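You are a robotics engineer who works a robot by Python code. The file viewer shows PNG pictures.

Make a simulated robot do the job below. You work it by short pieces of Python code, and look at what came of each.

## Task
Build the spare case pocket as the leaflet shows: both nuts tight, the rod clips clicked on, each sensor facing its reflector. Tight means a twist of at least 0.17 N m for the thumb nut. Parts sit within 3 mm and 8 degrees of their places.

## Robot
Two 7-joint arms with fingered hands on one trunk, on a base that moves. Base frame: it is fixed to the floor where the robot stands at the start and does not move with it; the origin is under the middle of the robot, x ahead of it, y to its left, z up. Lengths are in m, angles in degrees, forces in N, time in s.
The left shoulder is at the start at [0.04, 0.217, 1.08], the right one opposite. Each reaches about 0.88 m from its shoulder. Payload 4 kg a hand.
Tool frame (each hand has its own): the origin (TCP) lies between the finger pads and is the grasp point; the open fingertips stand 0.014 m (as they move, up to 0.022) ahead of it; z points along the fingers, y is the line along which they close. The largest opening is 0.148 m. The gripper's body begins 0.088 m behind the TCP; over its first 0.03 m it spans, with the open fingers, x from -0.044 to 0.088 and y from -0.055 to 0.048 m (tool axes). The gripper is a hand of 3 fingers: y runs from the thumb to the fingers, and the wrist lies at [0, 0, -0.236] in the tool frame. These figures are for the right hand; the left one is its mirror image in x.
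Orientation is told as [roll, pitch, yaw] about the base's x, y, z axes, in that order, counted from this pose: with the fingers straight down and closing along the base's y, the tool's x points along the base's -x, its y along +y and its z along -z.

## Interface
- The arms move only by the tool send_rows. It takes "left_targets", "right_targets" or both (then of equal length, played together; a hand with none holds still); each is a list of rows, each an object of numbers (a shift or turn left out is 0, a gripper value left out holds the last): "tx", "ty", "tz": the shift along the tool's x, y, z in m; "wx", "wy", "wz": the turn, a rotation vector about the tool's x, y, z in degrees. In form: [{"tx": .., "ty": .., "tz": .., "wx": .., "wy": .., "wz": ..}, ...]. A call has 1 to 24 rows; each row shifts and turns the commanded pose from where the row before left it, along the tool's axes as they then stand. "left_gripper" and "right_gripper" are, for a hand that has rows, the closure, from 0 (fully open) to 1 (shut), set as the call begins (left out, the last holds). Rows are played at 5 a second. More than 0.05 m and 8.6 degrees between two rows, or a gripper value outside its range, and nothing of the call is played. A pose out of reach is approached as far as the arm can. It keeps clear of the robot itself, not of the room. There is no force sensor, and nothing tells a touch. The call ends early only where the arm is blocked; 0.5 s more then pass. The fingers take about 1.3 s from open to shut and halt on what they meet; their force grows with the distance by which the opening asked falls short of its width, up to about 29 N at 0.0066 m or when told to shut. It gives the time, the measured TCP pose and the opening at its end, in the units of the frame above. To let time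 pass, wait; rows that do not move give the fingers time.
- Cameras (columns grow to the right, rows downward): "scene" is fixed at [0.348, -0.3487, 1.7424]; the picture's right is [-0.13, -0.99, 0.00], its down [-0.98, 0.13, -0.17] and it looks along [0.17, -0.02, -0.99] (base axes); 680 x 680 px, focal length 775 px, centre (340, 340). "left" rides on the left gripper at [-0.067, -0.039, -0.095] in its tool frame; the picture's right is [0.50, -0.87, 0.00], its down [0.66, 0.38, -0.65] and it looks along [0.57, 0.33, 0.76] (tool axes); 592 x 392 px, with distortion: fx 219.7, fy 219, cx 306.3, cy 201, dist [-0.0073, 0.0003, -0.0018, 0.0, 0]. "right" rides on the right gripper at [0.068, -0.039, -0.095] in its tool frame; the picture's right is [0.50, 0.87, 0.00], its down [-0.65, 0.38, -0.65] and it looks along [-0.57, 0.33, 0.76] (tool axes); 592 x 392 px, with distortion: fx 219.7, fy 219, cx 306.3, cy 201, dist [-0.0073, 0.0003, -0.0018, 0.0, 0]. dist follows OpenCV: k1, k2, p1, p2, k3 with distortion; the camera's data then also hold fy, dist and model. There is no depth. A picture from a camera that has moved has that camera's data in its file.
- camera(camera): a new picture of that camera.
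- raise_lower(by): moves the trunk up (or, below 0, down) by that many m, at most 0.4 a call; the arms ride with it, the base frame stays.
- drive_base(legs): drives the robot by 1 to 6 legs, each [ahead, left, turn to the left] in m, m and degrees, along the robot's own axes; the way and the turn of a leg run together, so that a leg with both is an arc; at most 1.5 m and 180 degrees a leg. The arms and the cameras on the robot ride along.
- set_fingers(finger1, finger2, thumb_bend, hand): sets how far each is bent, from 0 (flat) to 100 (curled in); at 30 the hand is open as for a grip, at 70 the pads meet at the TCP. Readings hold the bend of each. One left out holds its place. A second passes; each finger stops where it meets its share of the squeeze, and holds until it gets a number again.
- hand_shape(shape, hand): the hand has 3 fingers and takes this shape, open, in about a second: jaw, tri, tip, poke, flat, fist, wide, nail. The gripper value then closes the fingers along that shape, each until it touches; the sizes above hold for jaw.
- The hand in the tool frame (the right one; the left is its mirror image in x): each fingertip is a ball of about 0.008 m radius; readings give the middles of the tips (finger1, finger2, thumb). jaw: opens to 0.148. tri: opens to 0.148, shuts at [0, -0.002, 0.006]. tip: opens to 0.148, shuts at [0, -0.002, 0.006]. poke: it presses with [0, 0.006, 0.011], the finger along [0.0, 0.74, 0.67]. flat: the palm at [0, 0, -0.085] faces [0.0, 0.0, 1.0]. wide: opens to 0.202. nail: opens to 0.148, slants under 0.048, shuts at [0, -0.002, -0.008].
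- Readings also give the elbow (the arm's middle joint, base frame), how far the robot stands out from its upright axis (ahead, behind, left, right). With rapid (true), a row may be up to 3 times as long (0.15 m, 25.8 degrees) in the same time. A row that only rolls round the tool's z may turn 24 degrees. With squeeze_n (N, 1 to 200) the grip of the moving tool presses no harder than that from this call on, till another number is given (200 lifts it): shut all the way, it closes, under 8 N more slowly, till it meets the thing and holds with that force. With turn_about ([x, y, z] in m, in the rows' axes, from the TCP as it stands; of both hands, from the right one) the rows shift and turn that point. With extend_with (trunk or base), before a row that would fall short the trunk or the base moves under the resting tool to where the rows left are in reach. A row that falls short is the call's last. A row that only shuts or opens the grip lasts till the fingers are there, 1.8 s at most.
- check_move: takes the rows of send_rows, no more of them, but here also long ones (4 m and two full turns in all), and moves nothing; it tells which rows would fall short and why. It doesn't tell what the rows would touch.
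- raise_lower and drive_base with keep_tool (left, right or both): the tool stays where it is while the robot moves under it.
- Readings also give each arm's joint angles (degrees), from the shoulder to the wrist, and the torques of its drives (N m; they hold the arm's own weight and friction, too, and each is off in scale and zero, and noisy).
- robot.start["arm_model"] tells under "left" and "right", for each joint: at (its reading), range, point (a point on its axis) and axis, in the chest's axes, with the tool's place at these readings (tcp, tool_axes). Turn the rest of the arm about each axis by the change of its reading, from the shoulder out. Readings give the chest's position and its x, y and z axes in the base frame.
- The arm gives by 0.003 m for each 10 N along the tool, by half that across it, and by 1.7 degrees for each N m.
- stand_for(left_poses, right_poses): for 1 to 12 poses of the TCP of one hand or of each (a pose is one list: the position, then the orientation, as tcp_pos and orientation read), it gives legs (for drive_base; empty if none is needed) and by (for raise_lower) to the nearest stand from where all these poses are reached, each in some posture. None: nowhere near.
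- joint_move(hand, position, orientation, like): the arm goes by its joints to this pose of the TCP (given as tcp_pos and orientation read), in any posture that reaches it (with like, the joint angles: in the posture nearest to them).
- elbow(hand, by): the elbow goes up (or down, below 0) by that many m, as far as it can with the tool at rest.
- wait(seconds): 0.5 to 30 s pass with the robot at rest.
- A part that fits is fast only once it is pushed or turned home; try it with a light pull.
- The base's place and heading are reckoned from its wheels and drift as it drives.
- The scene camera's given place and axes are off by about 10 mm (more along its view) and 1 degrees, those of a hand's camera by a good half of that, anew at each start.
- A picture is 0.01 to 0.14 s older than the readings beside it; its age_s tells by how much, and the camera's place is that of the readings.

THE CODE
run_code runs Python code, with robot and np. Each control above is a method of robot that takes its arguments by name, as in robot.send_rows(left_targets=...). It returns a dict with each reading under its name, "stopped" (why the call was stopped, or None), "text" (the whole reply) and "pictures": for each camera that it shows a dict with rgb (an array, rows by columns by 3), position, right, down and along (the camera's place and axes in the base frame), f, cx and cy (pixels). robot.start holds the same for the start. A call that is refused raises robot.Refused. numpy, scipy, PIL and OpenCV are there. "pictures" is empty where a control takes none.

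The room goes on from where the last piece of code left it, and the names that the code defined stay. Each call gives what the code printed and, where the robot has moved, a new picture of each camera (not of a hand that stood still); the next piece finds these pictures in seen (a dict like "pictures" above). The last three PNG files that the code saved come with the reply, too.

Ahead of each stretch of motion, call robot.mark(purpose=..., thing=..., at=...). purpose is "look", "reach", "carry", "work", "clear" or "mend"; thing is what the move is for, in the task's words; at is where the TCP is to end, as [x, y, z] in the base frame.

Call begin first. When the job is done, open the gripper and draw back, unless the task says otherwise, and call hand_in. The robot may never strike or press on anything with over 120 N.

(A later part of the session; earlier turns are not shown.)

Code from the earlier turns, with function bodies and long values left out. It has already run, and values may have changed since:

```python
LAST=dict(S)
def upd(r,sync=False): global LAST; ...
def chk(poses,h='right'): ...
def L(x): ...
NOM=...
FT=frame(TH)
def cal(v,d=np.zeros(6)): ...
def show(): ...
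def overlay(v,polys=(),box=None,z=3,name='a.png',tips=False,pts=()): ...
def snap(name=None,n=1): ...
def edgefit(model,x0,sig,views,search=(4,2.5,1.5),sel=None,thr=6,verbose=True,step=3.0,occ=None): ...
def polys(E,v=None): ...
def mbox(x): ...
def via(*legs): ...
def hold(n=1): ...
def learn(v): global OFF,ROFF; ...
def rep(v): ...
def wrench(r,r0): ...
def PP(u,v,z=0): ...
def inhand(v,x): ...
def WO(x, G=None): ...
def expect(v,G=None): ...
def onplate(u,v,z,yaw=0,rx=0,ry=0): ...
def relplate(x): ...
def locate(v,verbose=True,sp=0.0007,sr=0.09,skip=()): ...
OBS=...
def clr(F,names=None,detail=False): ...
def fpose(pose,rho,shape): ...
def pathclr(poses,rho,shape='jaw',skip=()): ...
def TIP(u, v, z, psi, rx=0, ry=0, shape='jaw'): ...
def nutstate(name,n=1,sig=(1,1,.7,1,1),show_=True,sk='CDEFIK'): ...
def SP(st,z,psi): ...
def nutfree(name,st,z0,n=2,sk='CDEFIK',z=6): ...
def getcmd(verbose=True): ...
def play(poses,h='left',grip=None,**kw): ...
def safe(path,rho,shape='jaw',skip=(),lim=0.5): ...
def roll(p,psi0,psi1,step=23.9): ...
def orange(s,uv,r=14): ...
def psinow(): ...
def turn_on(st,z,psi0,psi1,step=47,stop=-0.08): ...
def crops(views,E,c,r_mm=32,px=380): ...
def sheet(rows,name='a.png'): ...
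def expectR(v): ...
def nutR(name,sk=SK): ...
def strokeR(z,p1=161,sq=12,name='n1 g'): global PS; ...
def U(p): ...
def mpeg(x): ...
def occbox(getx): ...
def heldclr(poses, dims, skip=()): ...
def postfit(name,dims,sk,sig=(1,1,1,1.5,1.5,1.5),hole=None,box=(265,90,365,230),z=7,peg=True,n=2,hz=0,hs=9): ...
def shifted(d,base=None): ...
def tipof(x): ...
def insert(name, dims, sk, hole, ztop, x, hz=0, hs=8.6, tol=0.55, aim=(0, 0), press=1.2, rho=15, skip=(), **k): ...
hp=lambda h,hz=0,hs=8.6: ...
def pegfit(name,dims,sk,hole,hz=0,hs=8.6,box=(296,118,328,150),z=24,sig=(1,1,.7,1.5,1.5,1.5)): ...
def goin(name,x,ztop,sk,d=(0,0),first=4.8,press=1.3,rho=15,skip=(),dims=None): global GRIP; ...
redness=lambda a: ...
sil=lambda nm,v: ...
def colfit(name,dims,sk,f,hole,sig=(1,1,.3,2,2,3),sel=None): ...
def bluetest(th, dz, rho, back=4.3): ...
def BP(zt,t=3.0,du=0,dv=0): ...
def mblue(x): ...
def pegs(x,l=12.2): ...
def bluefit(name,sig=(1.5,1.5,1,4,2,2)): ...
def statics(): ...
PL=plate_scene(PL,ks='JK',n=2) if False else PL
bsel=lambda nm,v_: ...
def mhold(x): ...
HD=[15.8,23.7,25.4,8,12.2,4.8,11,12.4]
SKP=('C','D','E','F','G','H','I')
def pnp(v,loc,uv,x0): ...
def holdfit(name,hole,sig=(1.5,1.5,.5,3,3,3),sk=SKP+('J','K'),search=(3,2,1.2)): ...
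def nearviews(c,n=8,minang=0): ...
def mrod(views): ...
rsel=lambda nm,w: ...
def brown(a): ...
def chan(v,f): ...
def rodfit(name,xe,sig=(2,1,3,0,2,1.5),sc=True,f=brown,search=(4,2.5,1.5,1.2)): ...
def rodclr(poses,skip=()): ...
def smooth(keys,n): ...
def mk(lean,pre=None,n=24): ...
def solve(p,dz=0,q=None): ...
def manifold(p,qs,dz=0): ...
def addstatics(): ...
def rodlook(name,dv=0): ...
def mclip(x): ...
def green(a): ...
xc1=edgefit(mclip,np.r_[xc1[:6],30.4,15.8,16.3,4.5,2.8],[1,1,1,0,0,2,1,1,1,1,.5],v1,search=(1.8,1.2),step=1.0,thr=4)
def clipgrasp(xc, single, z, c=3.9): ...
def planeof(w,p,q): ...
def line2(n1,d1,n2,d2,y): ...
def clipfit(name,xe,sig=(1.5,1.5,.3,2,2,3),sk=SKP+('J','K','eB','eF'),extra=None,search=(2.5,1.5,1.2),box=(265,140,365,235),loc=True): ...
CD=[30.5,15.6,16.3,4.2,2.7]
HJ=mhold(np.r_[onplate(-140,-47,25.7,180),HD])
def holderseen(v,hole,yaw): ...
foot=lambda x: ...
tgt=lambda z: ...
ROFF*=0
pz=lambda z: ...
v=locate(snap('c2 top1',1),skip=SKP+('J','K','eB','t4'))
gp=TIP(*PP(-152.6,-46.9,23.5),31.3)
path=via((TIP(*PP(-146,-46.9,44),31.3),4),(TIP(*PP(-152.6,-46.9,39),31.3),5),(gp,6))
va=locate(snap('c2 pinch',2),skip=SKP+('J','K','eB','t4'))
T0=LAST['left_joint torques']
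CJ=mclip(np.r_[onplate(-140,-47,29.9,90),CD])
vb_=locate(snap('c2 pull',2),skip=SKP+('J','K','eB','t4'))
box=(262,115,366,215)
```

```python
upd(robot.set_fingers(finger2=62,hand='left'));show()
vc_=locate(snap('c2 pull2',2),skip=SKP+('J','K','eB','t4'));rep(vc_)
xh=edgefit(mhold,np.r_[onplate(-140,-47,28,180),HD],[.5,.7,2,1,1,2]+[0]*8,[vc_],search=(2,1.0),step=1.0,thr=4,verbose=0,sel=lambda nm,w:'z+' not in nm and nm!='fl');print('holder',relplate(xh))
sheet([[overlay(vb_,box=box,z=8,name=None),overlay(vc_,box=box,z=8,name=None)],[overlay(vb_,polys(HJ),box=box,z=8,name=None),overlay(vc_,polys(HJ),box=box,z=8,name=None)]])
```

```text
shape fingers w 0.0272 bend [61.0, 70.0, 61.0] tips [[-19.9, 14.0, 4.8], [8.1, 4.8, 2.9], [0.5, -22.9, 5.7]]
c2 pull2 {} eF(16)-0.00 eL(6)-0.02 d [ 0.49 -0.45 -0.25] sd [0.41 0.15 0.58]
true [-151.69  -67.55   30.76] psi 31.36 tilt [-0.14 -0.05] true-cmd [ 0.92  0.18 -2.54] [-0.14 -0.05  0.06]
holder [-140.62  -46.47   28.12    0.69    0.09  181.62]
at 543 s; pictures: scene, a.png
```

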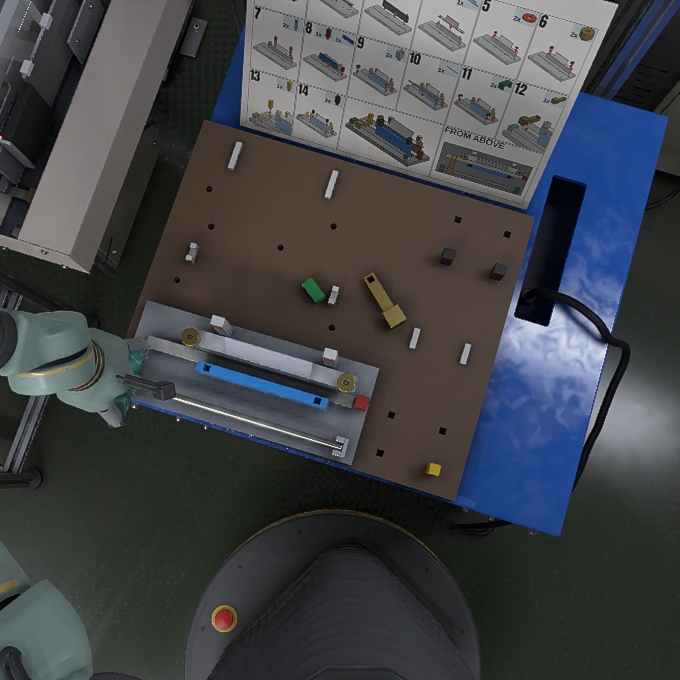

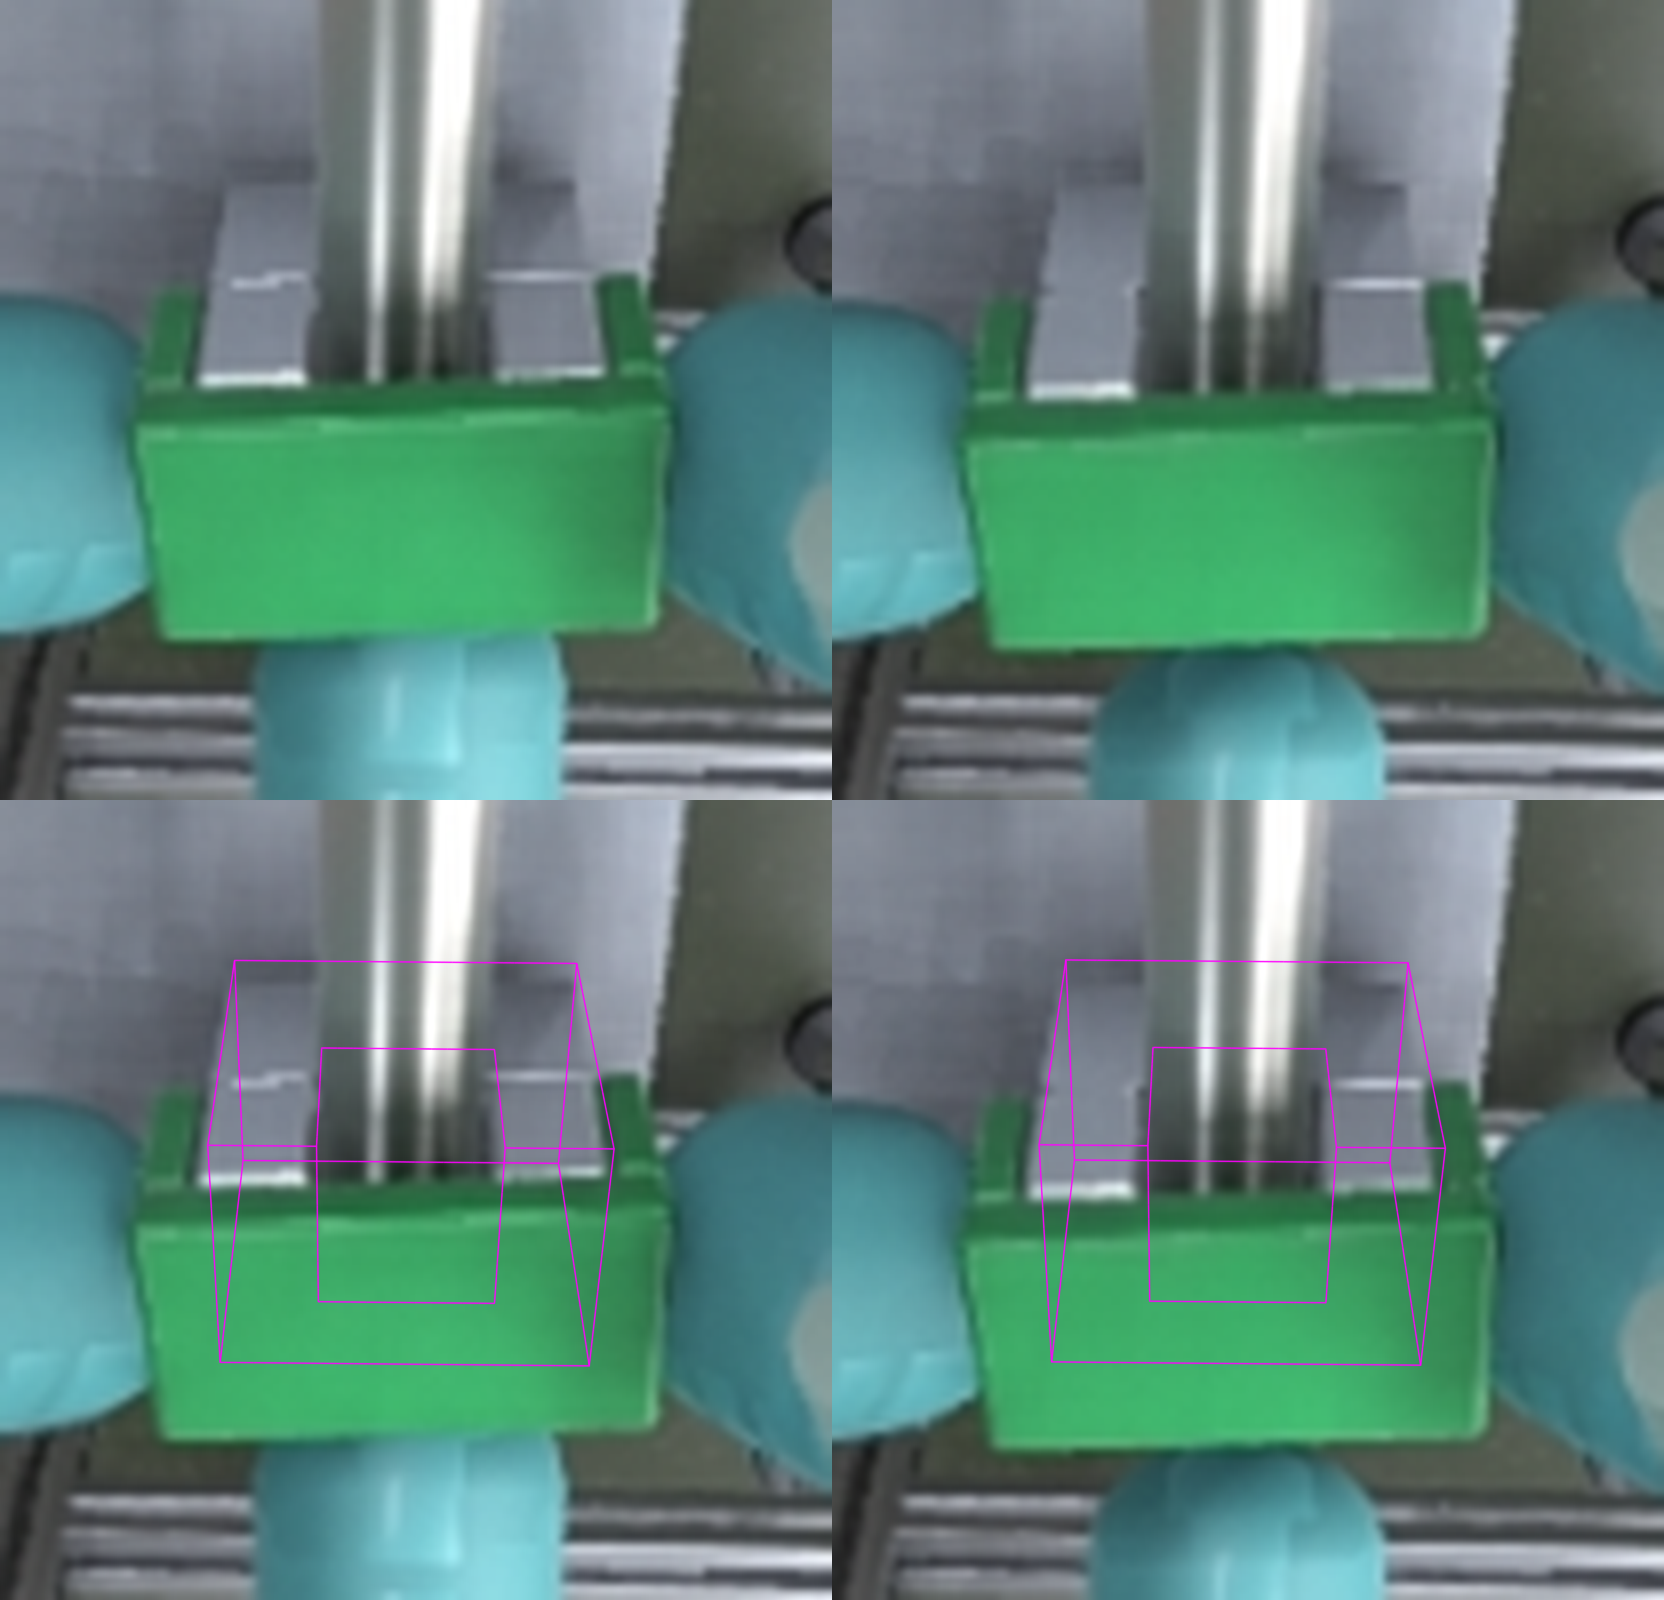

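```python
play(via((shifted([0.3,-0.3,-5.5]),1.9)));T1=wrench(LAST,T0)[0];print(T1)
robot.mark(purpose='clear',thing='left rod clip',at=L(shifted([0,0,30])[0]))
play(hold(2),grip=0.72,squeeze_n=20);show()
play(via((shifted([0,0,24]),10)))
v=locate(snap('c2 left',2),skip=SKP+('J','K','eB','t4'));rep(v)
xs=edgefit(mclip,np.r_[onplate(-140,-47,29.9,-90),CD],[1,1,1,2,2,2]+[0]*5,[v],search=(2,1.0),step=1.0,thr=4);print(relplate(xs))
xh=edgefit(mhold,np.r_[onplate(-140,-47,25.7,180),HD],[.5,.7,1,1,1,2]+[0]*8,[v],search=(2,1.0),step=1.0,thr=4,verbose=0,sel=lambda nm,w:'z+' not in nm and nm!='fl');print('holder',relplate(xh))
c=PP(-140,-47,20);sheet([crops([v],None,c,22,700)+crops([v],CJ+HJ,c,22,700)])
OFF=np.array([0.7,0.8,-1.0])
def clipgraspT(xc,single,z,c=5.0):
    e=np.array([np.cos(np.radians(single)),np.sin(np.radians(single))]);return TIP(*(xc[:2]-c*e),z,(single+90)%360)
g1=clipgraspT(xc1,53.8,-3.3);print({k:a for k,a in clr(fpose(g1,24,'jaw'),None,True).items() if min(a)<25})
for ry in(0,-5,-10):print(ry,{k:a for k,a in clr(fpose(TIP(*PP(136,-47,28),91.3,0,ry),[20,20,18.4],'jaw'),None,True).items() if min(a)<12})
pre=shifted([0,0,19],g1)
path=via((TIP(-135,-30,85,55),35),(TIP(-75,45,100,90),40),(TIP(10,105,70,130),35),(TIP(39,120,35,142),25),(pre,10))
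safe(path,25)
```

```text
[-0.   1.4 -6.3]
shape jaw w 0.0424 bend [59.0, 59.0, 58.0] tips [[-24.5, 15.3, 6.7], [25.3, 14.2, 6.3], [0.5, -28.4, 6.1]]
c2 left {} eF(18)0.02 eL(8)0.04 d [-0.53  0.3   0.27] sd [0.39 0.15 0.6 ]
true [-150.93  -68.61   49.59] psi 31.33 tilt [-0.08 -0.03] true-cmd [ 1.38 -0.58 -2.21] [-0.08 -0.03  0.03]
fit [-137.99  -66.28   31.87   -1.41   -2.2   -84.48   30.5    15.6    16.3     4.2     2.7 ] sd [0.11 0.04 0.19 0.53 0.44 0.39 0.   0.   0.   0.   0.  ]
[-139.48  -46.75   31.87   -1.41   -2.2   -85.79]
holder [-139.7   -46.42   25.43    0.18    0.38  179.55]
{'clip1': [2.7, 2.7, 3.1], 'cr1': [42.6, 14.8, 3.5]}
0 {'nutR': [11.1, 75.0, 60.2], 'blueP': [0.4, 51.0, 51.4], 'hK': [0.4, 0.4, -1.2], 'rodP': [5.2, 5.1, 5.3]}
-5 {'nutR': [10.9, 75.3, 59.6], 'blueP': [-1.4, 51.0, 51.4], 'hK': [0.2, 0.2, -0.6], 'rodP': [4.9, 4.9, 5.9]}
-10 {'nutR': [11.5, 75.5, 58.9], 'blueP': [-3.5, 51.1, 51.2], 'hK': [0.1, 0.1, 0.2], 'rodP': [4.6, 4.7, 6.5]}
clear {'flange': 13.3, 'clip1': 12.3, 'cr1': 10.9, 'nutL': 18.9, 'rG': 6.7, 'hJ': 15.4, 'rodP': 20.5, 'cJ': 10.5} rows 17 ['every row is in reach']
at 546 s; pictures: scene, left, a.png
```

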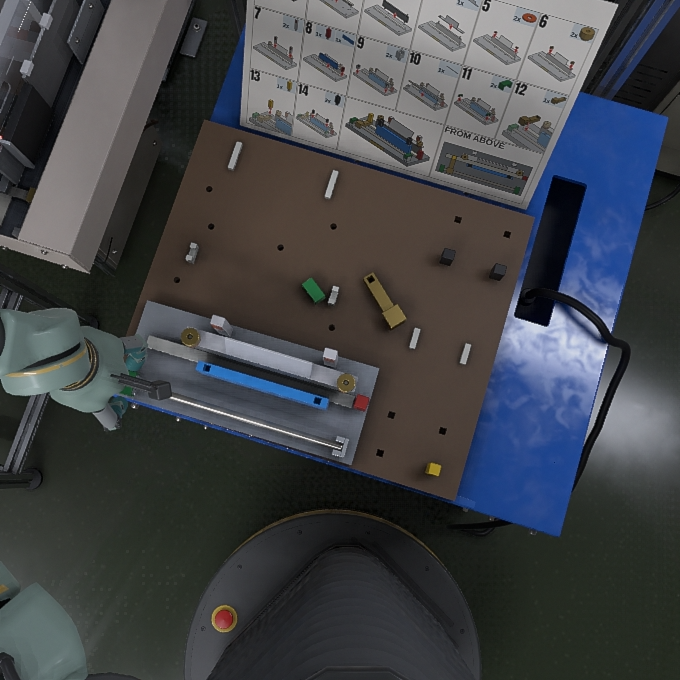

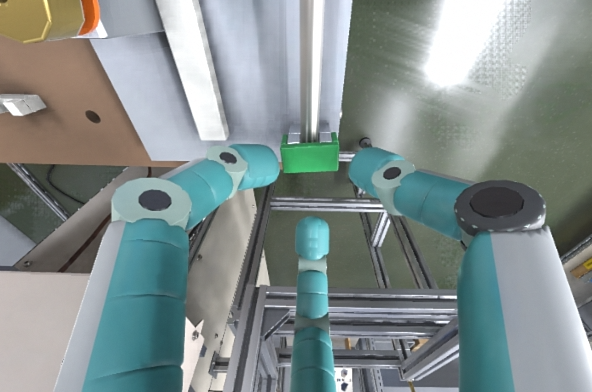

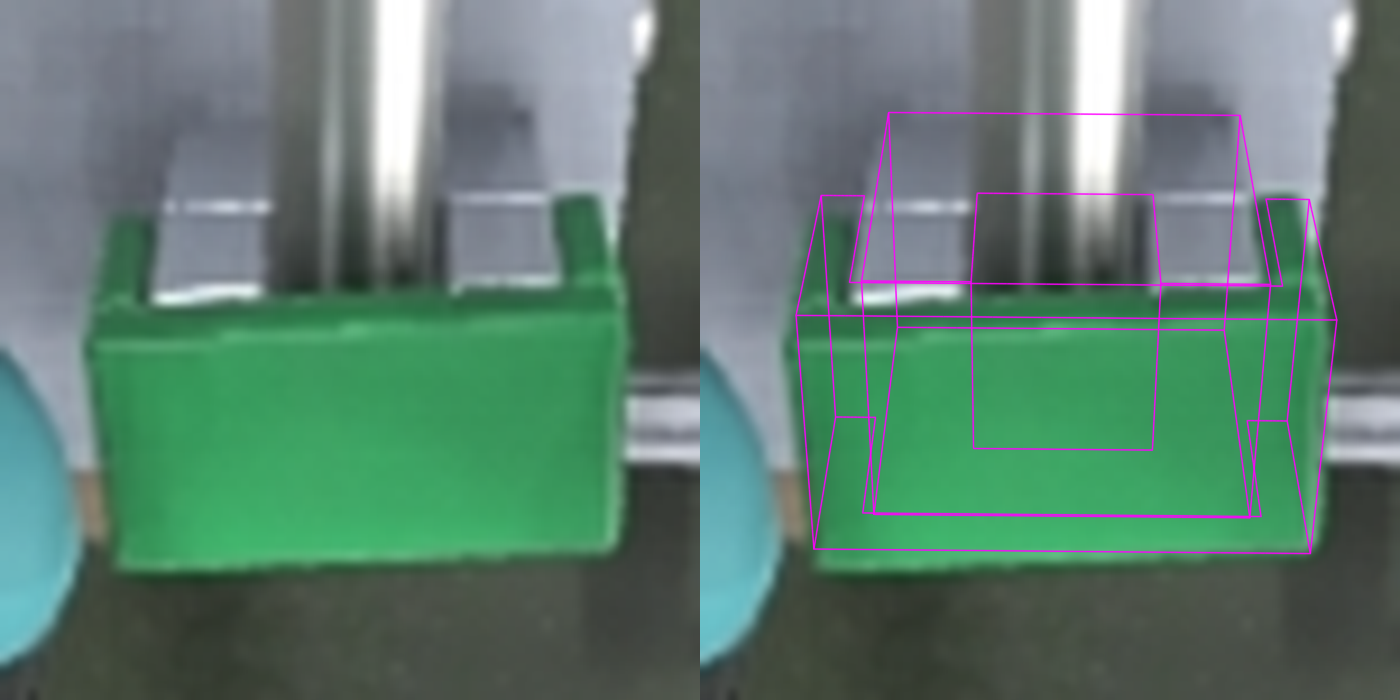

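```python
g1=clipgrasp(xc1,53.8,-3.5,c=5.0);pre=shifted([0,0,19],g1)
print({k:a for k,a in clr(fpose(g1,24,'jaw'),None,True).items() if min(a)<25})
path=via((TIP(-138,-35,88,75),35),(TIP(-85,45,104,140),40),(TIP(0,103,78,215),35),(TIP(38,120,38,258),25),(pre,10))
safe(path,25);t=chk(path[1::2],'left');print(t[:60]);assert t.startswith('every')
robot.mark(purpose='reach',thing='right rod clip',at=L(g1[0]))
play(path,grip=0.78,squeeze_n=16);show()
v=locate(snap('pre c1',2),skip=SKP+('J','K','eF'));rep(v)
xc=edgefit(mclip,np.r_[xc1[:2],-1.05,0,0,xc1[5],CD],[1,1,.2,0,0,2,0,0,0,0,0],[v],search=(2.5,1.5),step=1.0,thr=4)
sheet([crops([v],None,xc[:3]-[0,0,6],26,700)+crops([v],mclip(xc),xc[:3]-[0,0,6],26,700)])
```

```text
{'clip1': [2.7, 3.1, 2.7], 'cr1': [14.8, 3.2, 42.6]}
clear {'flange': 18.1, 'clip1': 12.1, 'cr1': 10.6, 'nutL': 22.0, 'rG': 15.4, 'hJ': 15.3, 'rodP': 20.5, 'cJ': 10.3} rows 32 []
every row is in reach
left fingertips at the last pose, as n
shape jaw w 0.0327 bend [62.0, 61.0, 61.0] tips [[-21.4, 12.5, 4.6], [20.8, 12.0, 6.3], [0.2, -25.4, 6.4]]
pre c1 {'t2': 0.08, 't5': 0.45, 't9': 0.25} eR(3)0.02 eB(36)-0.01 d [ 0.91 -0.02 -0.3 ] sd [0.15 0.06 0.12]
true [ 42.67 121.01  20.28] psi 263.70 tilt [-0.23  0.1 ] true-cmd [ 2.08 -0.22 -1.82] [-0.23  0.1  -0.1 ]
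fit [ 43.84 126.25  -1.18   0.     0.   -36.06  30.5   15.6   16.3    4.2    2.7 ] sd [0.1  0.11 0.19 0.   0.   0.37 0.   0.   0.   0.   0.  ]
at 554 s; pictures: scene, left, a.png
```

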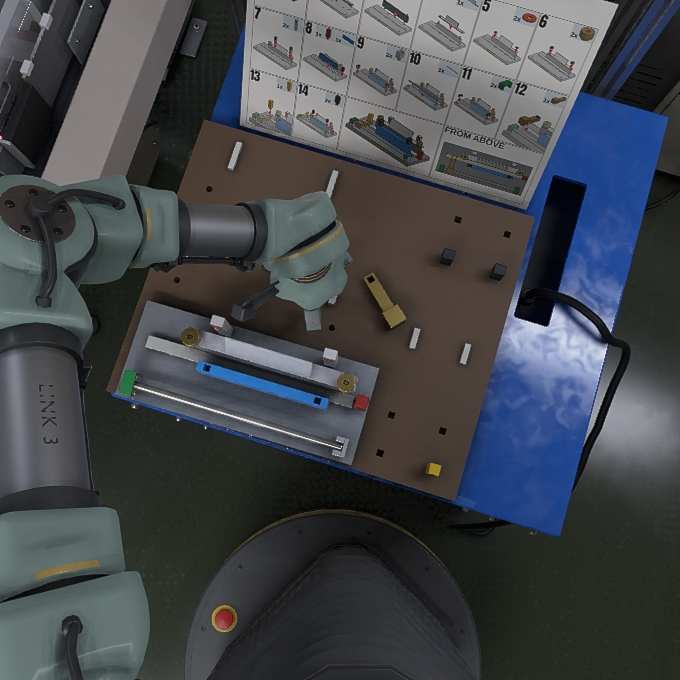

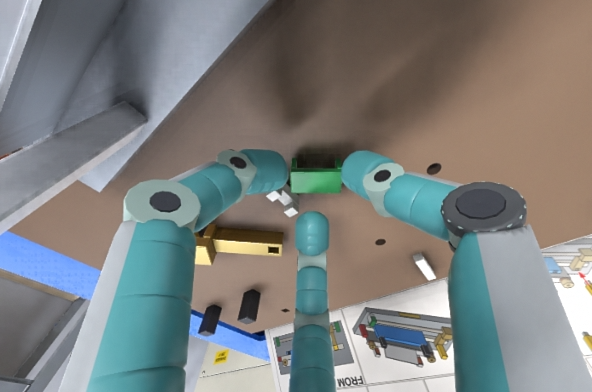

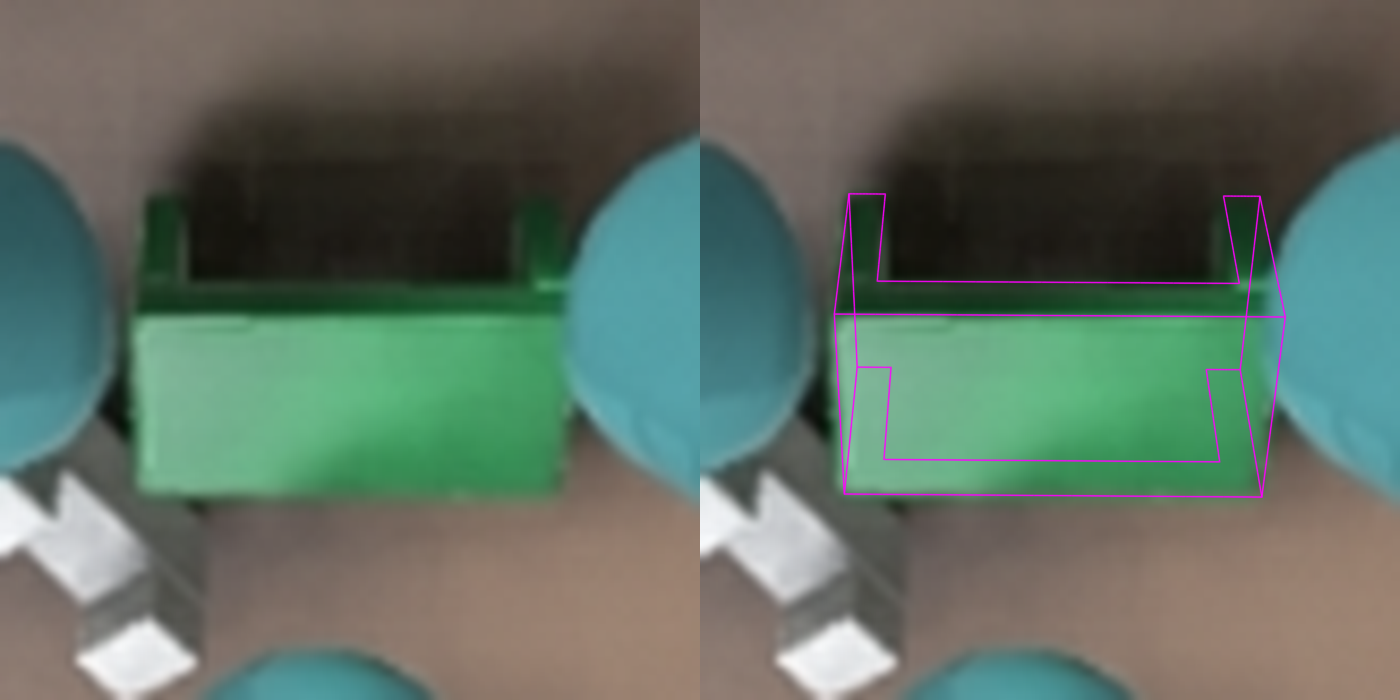

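```python
learn(v);ROFF*=0.5;OFF=np.array([1.6,0.2,-1.4])
g1=clipgrasp(xc,53.9,-3.4,c=4.6)
play(safe(via((g1,6)),[24.5,24,25]))
upd(robot.set_fingers(finger1=64,finger2=72,thumb_bend=63.1,hand='left'));show()
v,x=clipfit('c1 grip',np.r_[xc[0]-0.7,xc[1]-0.9,-1.05,0,0,xc[5]],sk=SKP+('J','K','eF'))
```

```text
clear {'clip1': 2.6, 'cr1': 3.7} rows 4 ['every row is in reach']
shape fingers w 0.0196 bend [64.0, 64.0, 63.0] tips [[-16.3, 9.3, 6.1], [16.0, 8.2, 8.4], [0.0, -20.9, 5.5]]
c1 grip {'t2': 0.03, 't5': 0.36} eR(3)0.02 eB(34)-0.00 d [-0.74 -0.02 -0.34] sd [0.19 0.05 0.15]
true [ 40.83 122.24   1.46] psi 263.77 tilt [ 0.33 -0.31] true-cmd [ 1.31 -0.09 -2.14] [ 0.22 -0.26 -0.18]
fit [ 42.42 125.11  -0.57  -3.08  -0.4  -34.5   30.5   15.6   16.3    4.2    2.7 ] sd [0.1  0.15 0.19 0.47 0.84 0.7  0.   0.   0.   0.   0.  ]
expect [ 45.98 140.69  -1.05   0.     0.   -37.37] fit [ 45.25 140.47  -0.57  -3.08  -0.4  -35.8 ] in hand [3.01 1.25 2.06]
at 556 s; pictures: scene, left, a.png
```

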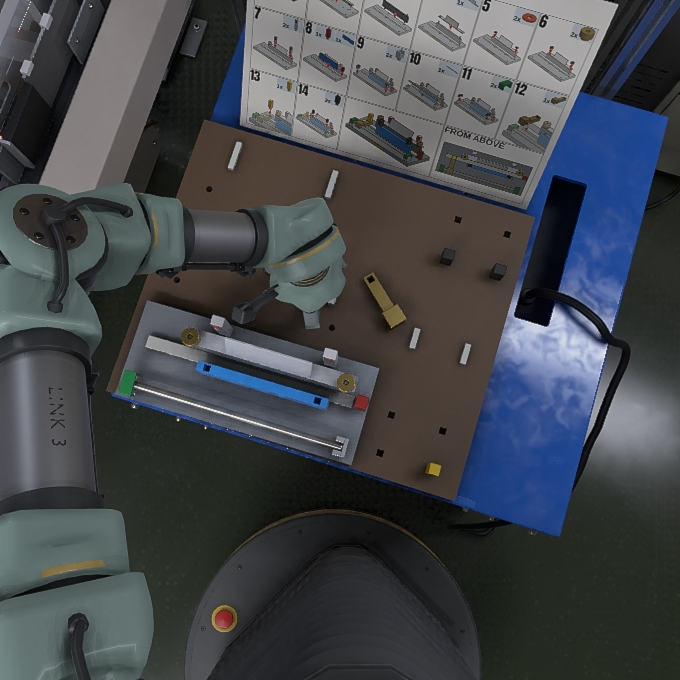

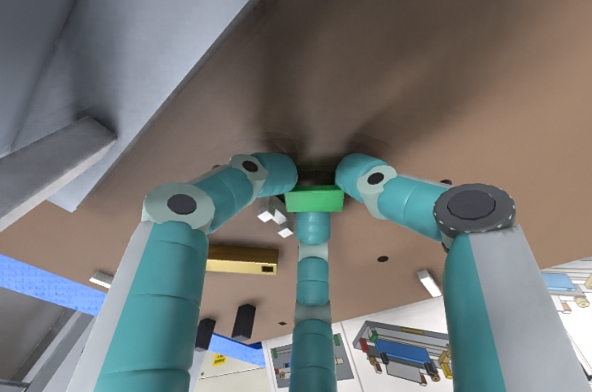

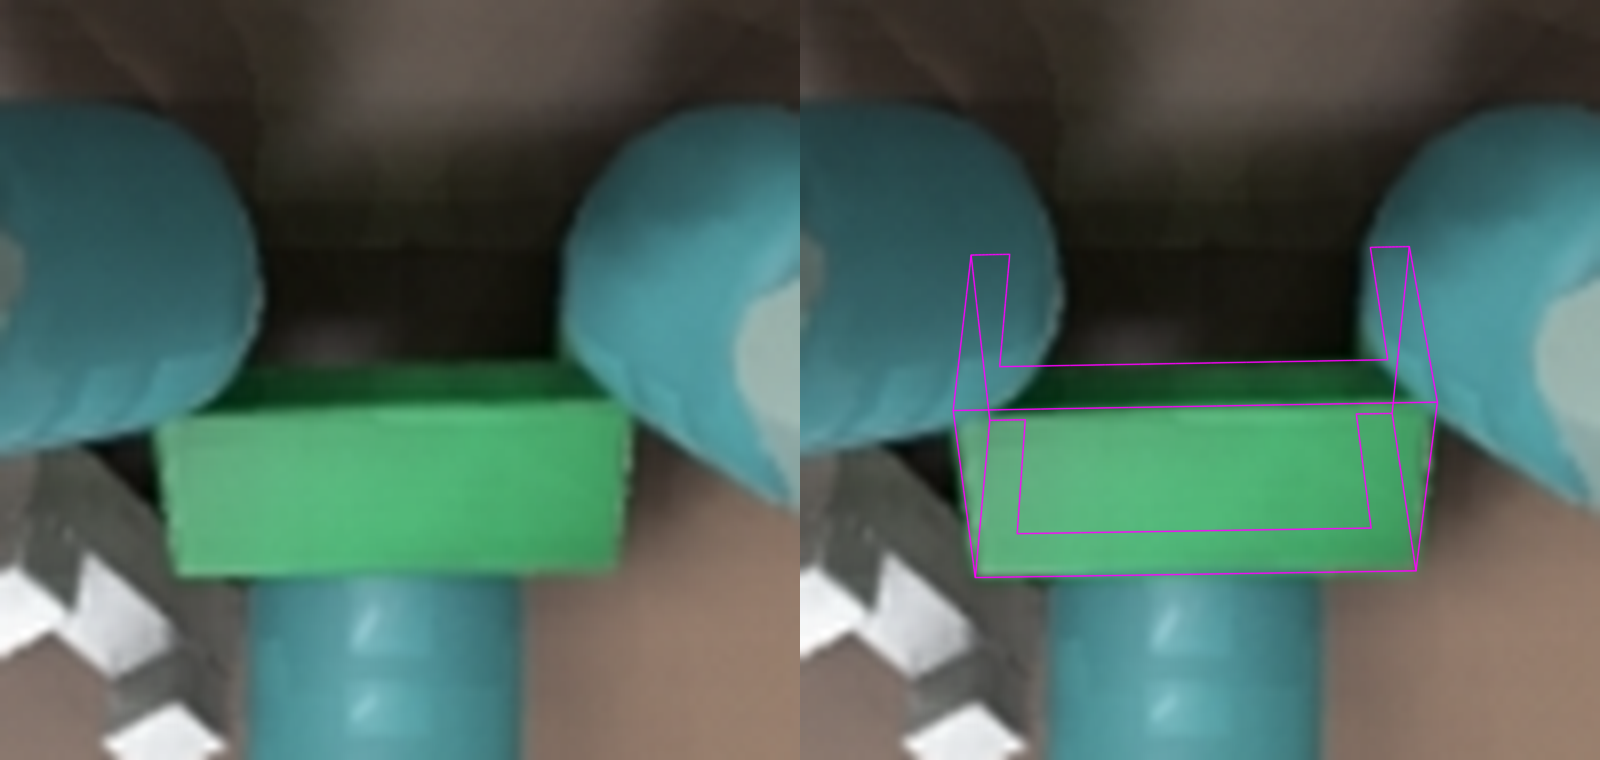

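```python
GRIP=inhand(v,x);OBS.pop('clip1')
robot.mark(purpose='carry',thing='right rod clip',at=L(TIP(*PP(136,-47,28),211.3)[0]))
play(via((shifted([-0.3,0,8]),4),(shifted([0,-1,26]),9)));show()
v,x=clipfit('c1 up',expect,sig=(1.5,1.5,1.5,5,3,3),sk=SKP+('J','K','eF'),search=(3,2,1.2))
```

```text
shape fingers w 0.0193 bend [65.0, 63.0, 63.0] tips [[-15.2, 10.0, 5.6], [16.1, 8.2, 8.6], [0.0, -20.9, 5.5]]
c1 up {'t2': 0.19, 't3': 0.08, 't5': 0.56, 't9': 0.22} eR(3)-0.02 eB(36)0.01 d [ 0.02  0.88 -0.38] sd [0.14 0.07 0.13]
true [ 40.98 121.59  27.58] psi 263.71 tilt [ 0.27 -0.2 ] true-cmd [ 1.45  0.26 -2.02] [ 0.15 -0.15 -0.24]
fit [ 43.43 125.69  24.47  -4.9   -0.13 -31.09  30.5   15.6   16.3    4.2    2.7 ] sd [0.15 0.22 0.28 0.64 1.01 0.79 0.   0.   0.   0.   0.  ]
expect [ 45.38 139.81  25.54  -3.2   -0.34 -35.86] fit [ 46.27 141.03  24.47  -4.9   -0.13 -32.4 ] in hand [4.33 1.98 3.13]
at 558 s; pictures: scene, left, a.png
```

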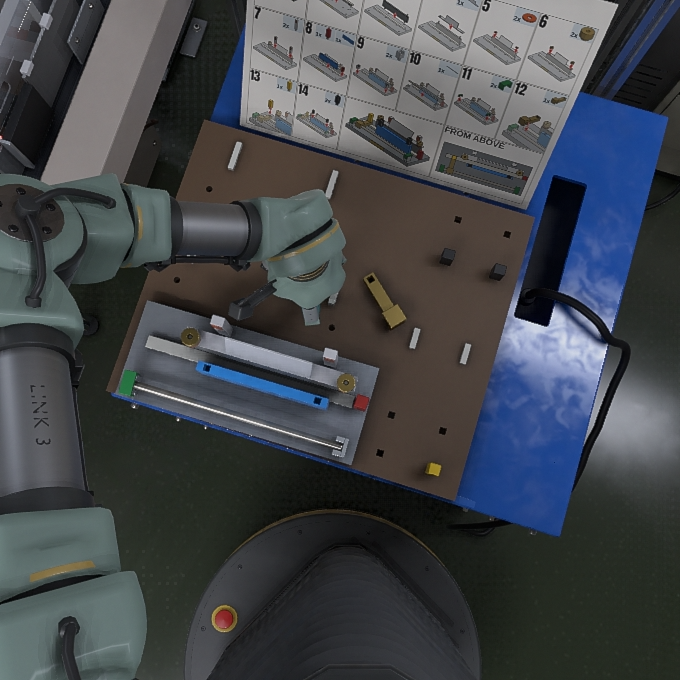

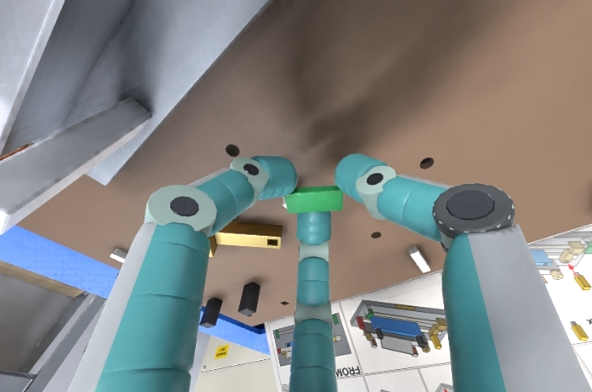

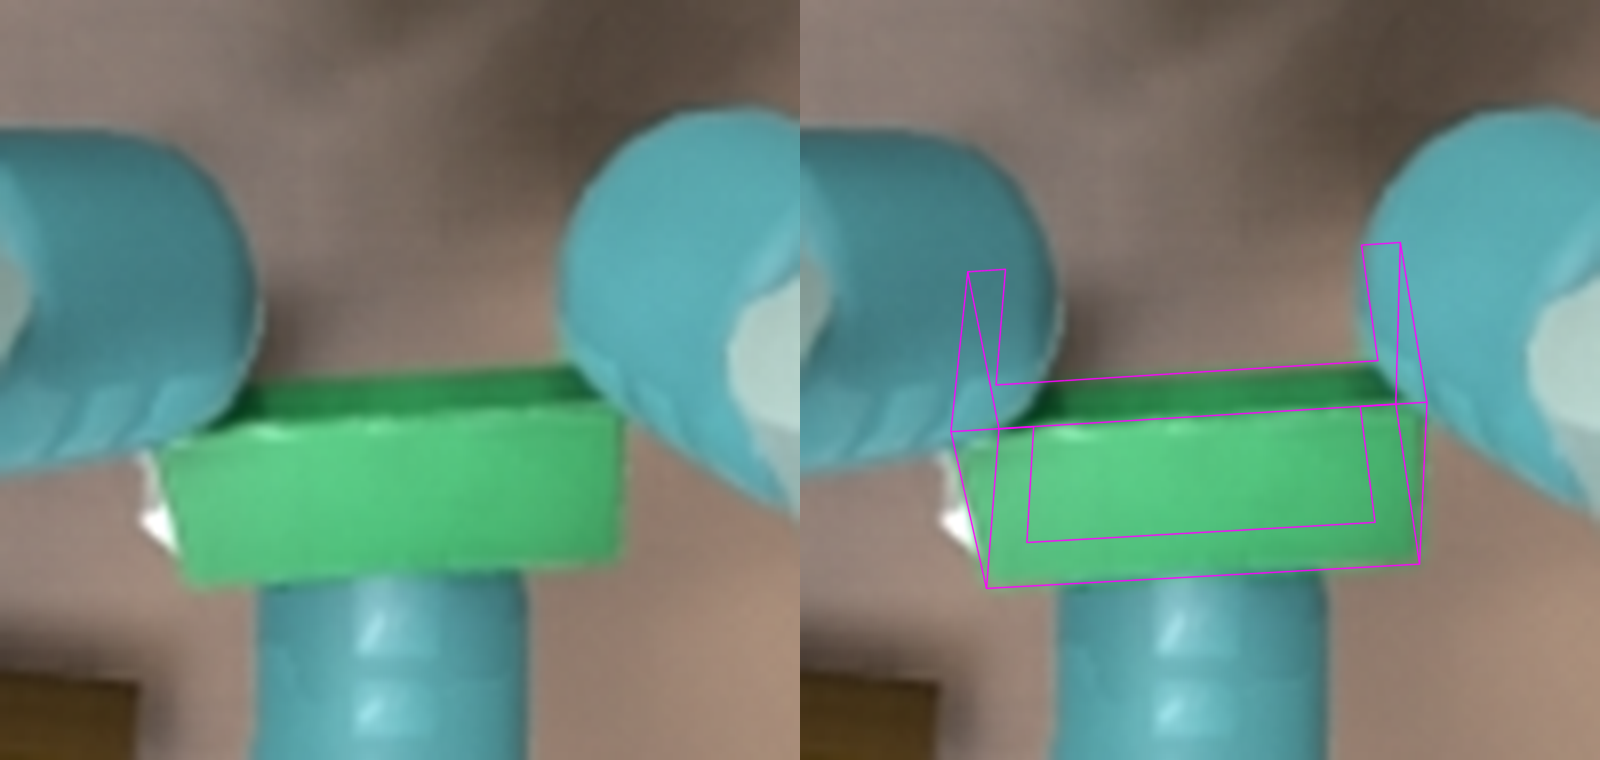

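```python
GRIP=inhand(v,x);RC=[18.2,18.1,20.9];OFF=np.array([1.0,0.8,-1.3]);ROFF*=0
keys=[x[:6],[62,112,66,-4,0,-38],[120,55,98,-2,0,-58],[146,-25,88,0,0,-80],np.r_[PP(141,-47,57),0,0,PL[2]-90],np.r_[PP(140.3,-47,46.5),0,0,PL[2]-90]]
X=smooth(keys,15);path=via(*[(WO(a),50) for a in X]);print(len(path))
safe(path,RC);heldclr(path,CD[:3])
fin=WO(np.r_[PP(140.3,-47,32.5),0,0,PL[2]-90]);print({k:a for k,a in clr(fpose(fin,RC,'jaw'),None,True).items() if min(a)<12},chk(path+[fin],'left')[:100])
play(path);show()
HK=mhold(np.r_[onplate(140,-47,25.7,0),HD])
v,x=clipfit('c1 over',expect,sig=(1.5,1.5,1,4,3,3),sk=SKP+('J','K','eB'),extra=HK,search=(3,2,1.2),box=(262,125,366,225))
xh=holderseen(v,NOM['K'],0);print('foot',relplate(np.r_[foot(x),0,0,0])[:3])
```

```text
15
clear {'flange': 23.1, 'cr1': 20.8, 'nutR': 13.5, 'rH': 11.6, 'blueP': 13.4, 'hK': 10.1, 'rodP': 13.6} rows 15 ['every row is in reach']
held {'cr1': 13.3, 'nutR': 9.6, 'rH': 11.4, 'hK': 4.2, 'rodP': 6.9}
{'nutR': [72.5, 61.5, 7.4], 'blueP': [48.5, 52.1, 4.7], 'hK': [-0.2, -0.2, 1.2], 'rodP': [3.2, 6.1, 7.1]} every row is in reach
left fingertips at the last pose, as now bent (base frame): [[0.367, -0.337, 0
shape fingers w 0.0194 bend [65.0, 63.0, 63.0] tips [[-15.2, 10.0, 5.6], [16.1, 8.2, 8.6], [0.0, -20.9, 5.5]]
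c1 over {} eF(12)-0.03 d [ 0.01 -0.24  0.04] sd [0.7  0.17 0.69]
true [137.11 -60.31  49.52] psi 206.13 tilt [ 0.3  -4.93] true-cmd [ 1.42  0.77 -0.96] [0.08 0.3  0.1 ]
fit [142.   -60.27  47.22  -1.04  -0.48 -88.84  30.5   15.6   16.3    4.2    2.7 ] sd [0.32 0.09 0.31 0.61 0.93 0.86 0.   0.   0.   0.   0.  ]
expect [140.7  -47.03  46.81  -0.29   0.09 -89.9 ] fit [140.58 -47.14  47.22  -1.04  -0.48 -90.15] in hand [4.2  2.04 2.72]
holder [140.62 -46.97  25.71   0.     0.     0.29]
foot [140.28 -47.28  30.92]
at 562 s; pictures: scene, left, a.png
```

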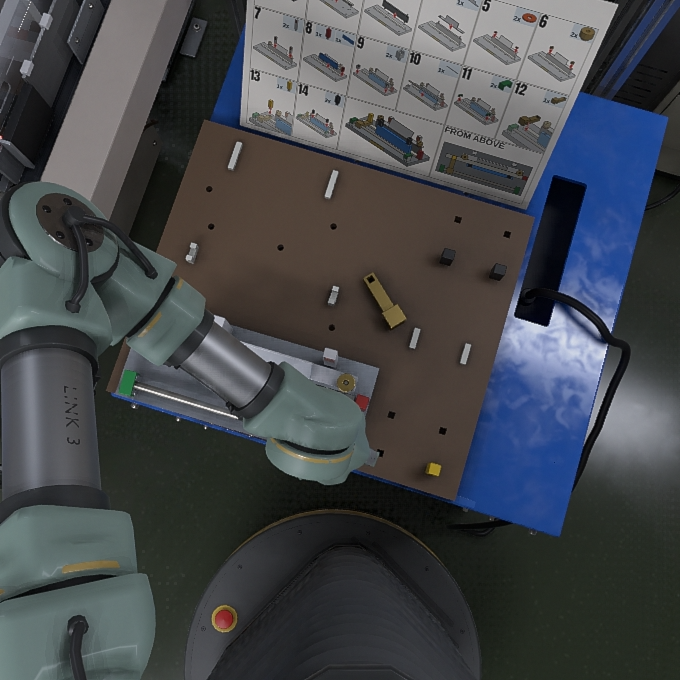

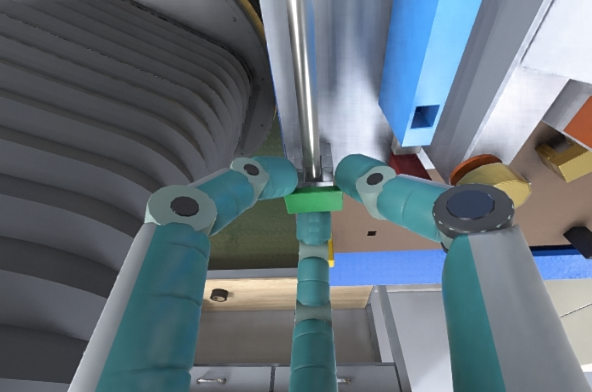

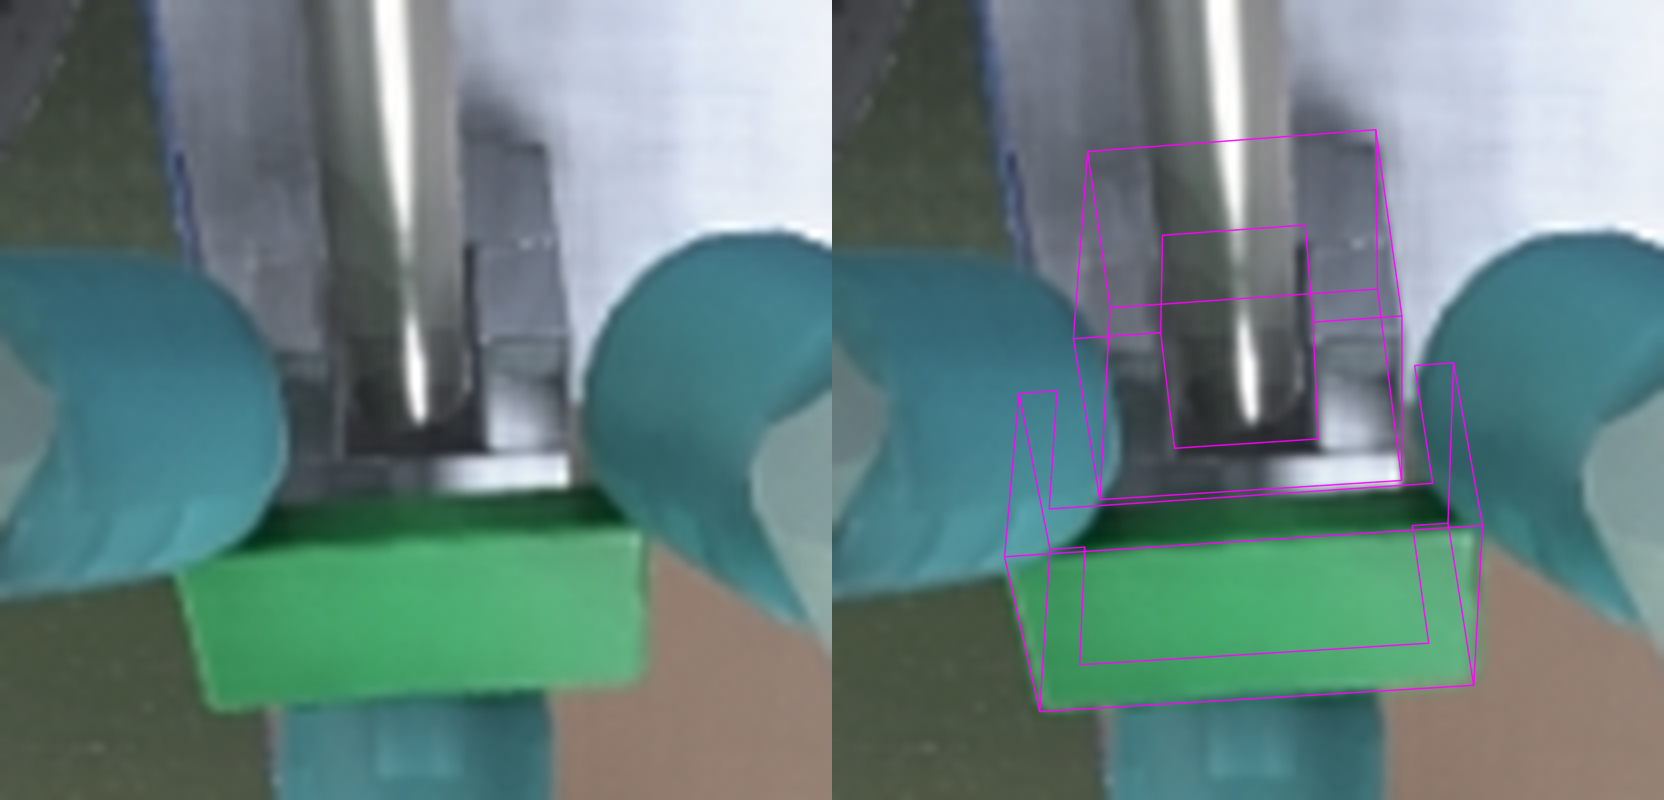

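```python
def fixed(names):
    E=[]
    for n in names:
        if n=='blue':
            E+=mbox(OBS['blueP'])
            for u_ in(-47,97):E+=[(p,q,n1,n1,'so') for p,q,n1,n2,nm in mbox(np.r_[onplate(u_,-1.5,44.6),8.6,8.6,1]) if nm.endswith('z+') for n1 in [np.array([0,0,1.])]]
        elif n=='hK':E+=mhold(np.r_[onplate(140,-47,25.7,0),HD])
        elif n=='hJ':E+=mhold(np.r_[onplate(-140,-47,25.7,180),HD])
        elif n=='plate':E+=[(p,q,np.array([0,0,1.]),np.array([0,0,1.]),nm) for p,q,nm in statics() if nm in('eF','eL','eR')]
        else:E+=mbox(OBS[n])
    return E
def reloc(v,names,search=(3,2,1.2),verbose=True,sel=None):
    cal(v,np.zeros(6));E0=fixed(names)
    d=edgefit(lambda d:[(p+d,q+d,a,b,n) for p,q,a,b,n in E0],np.zeros(3),[1,1,1],[v],search=search,step=2.0,thr=5,verbose=verbose,sel=sel)
    cal(v,np.r_[-FT@d/1e3,0,0,0]);return v
v=reloc(v,['blue','hK','plate']);rep(v)
x=edgefit(mclip,np.r_[expect(v),CD],[1,1,.5,3,2,2]+[0]*5,[v],search=(2,1.2),step=1.0,thr=4);print(relplate(x),'foot',relplate(np.r_[foot(x),0,0,0])[:3])
xh=holderseen(v,NOM['K'],0)
sheet([[overlay(v,polys(fixed(['blue','hK','plate']))+polys(mclip(x)),box=(262,70,470,225),z=7,name=None)]])
```

```text
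fit [0.36 0.31 1.  ] sd [0.09 0.03 0.11]
true [136.75 -60.39  48.48] psi 206.11 tilt [ 0.3  -4.94] true-cmd [ 1.06  0.69 -2.01] [0.08 0.29 0.09]
fit [141.73 -60.39  46.09  -1.02  -0.29 -88.66  30.5   15.6   16.3    4.2    2.7 ] sd [0.28 0.09 0.28 0.61 0.87 0.81 0.   0.   0.   0.   0.  ]
[140.31 -47.25  46.09  -1.02  -0.29 -89.97] foot [140.02 -47.33  29.79]
holder [140.11 -47.1   25.7    0.     0.    -0.05]
at 562 s; pictures: a.png
```

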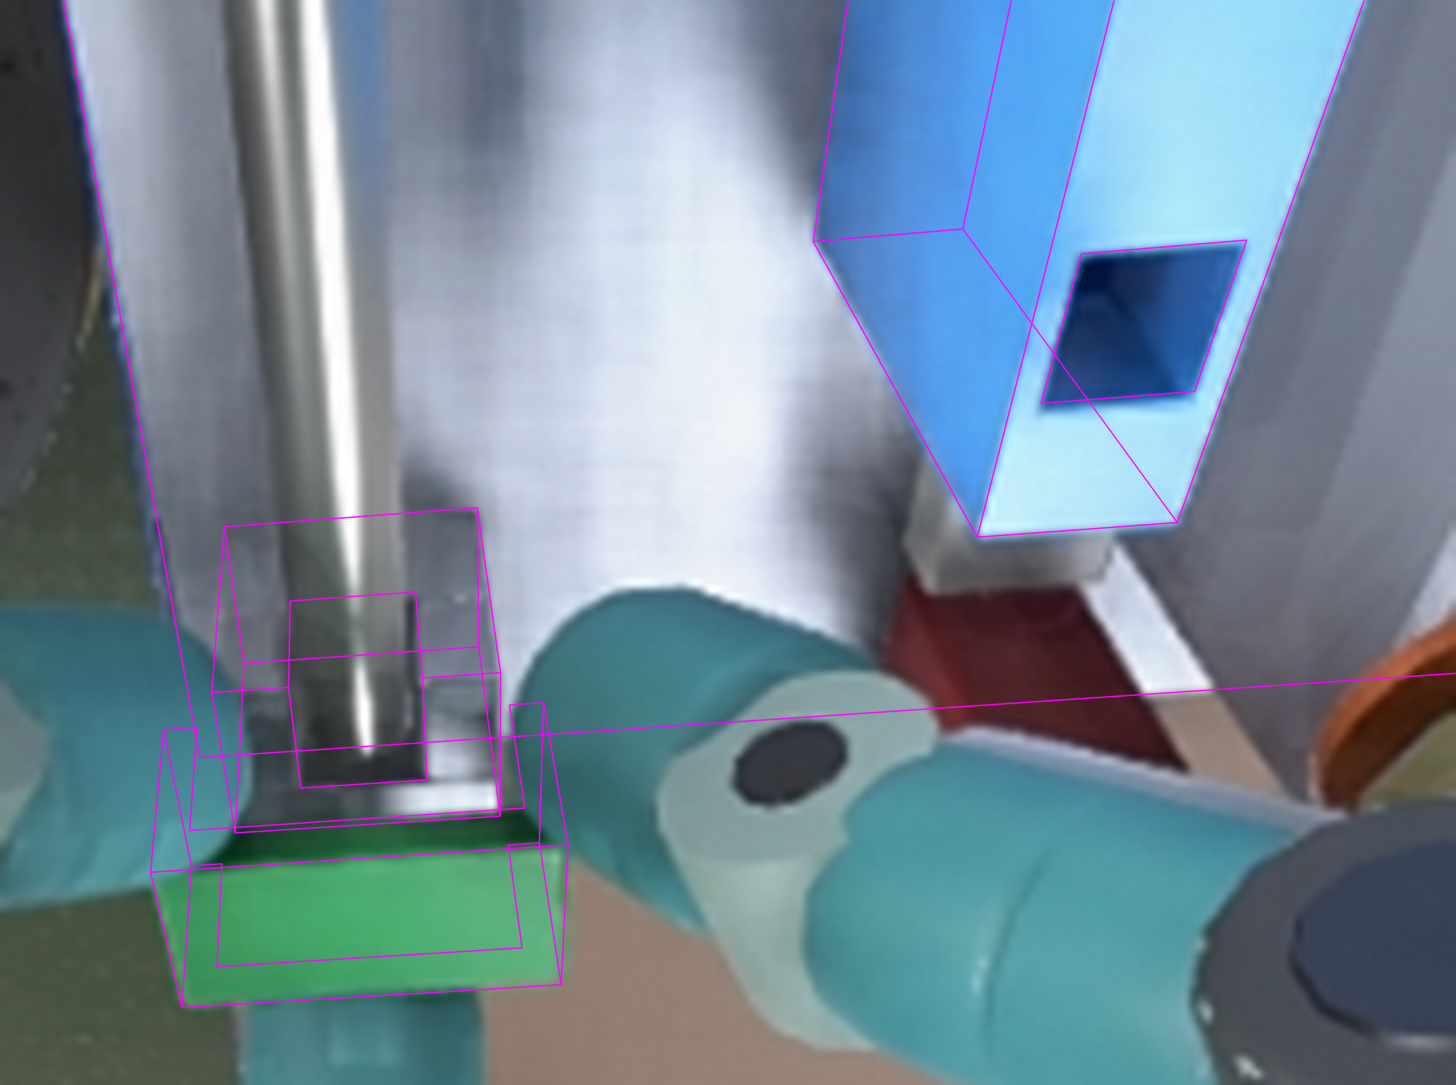

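```python
learn(v);GRIP=inhand(v,x);T0=LAST['left_joint torques']
play(via((shifted([0.2,0.15,-3.2]),1.7),(shifted([0.2,0.15,-7]),1.3)));show()
v=reloc(snap('c1 in',2),['blue','plate']);rep(v)
v_,x=v,edgefit(mclip,np.r_[expect(v),CD],[1,1,1.5,3,3,2]+[0]*5,[v],search=(3,2,1.2),step=1.0,thr=4);print(relplate(expect(v)),relplate(x),inhand(v,x)[0],wrench(LAST,T0))
box=(262,125,366,225);sheet([[overlay(v,box=box,z=8,name=None),overlay(v,polys(mclip(x))+polys(HK),box=box,z=8,name=None)]])
```

```text
shape fingers w 0.0194 bend [65.0, 63.0, 63.0] tips [[-15.2, 10.0, 5.6], [16.1, 8.2, 8.6], [0.0, -20.9, 5.5]]
fit [ 0.21 -0.38 -0.88] sd [0.07 0.04 0.09]
true [138.   -60.32  42.25] psi 206.23 tilt [ 0.27 -4.99] true-cmd [ 2.1   0.61 -1.24] [0.04 0.24 0.21]
fit [142.63 -60.28  40.09  -1.86  -0.1  -88.76  30.5   15.6   16.3    4.2    2.7 ] sd [0.32 0.09 0.31 0.63 0.91 0.82 0.   0.   0.   0.   0.  ]
[141.56 -47.2   39.86  -0.97  -0.34 -89.85] [141.21 -47.16  40.09  -1.86  -0.1  -90.07] [3.9778 1.9389 2.5469] (array([-0.1, -0. ,  1.1]), array([0.11, 0.07, 0.37, 0.14, 0.15, 0.14, 0.14]))
at 563 s; pictures: scene, left, a.png
```

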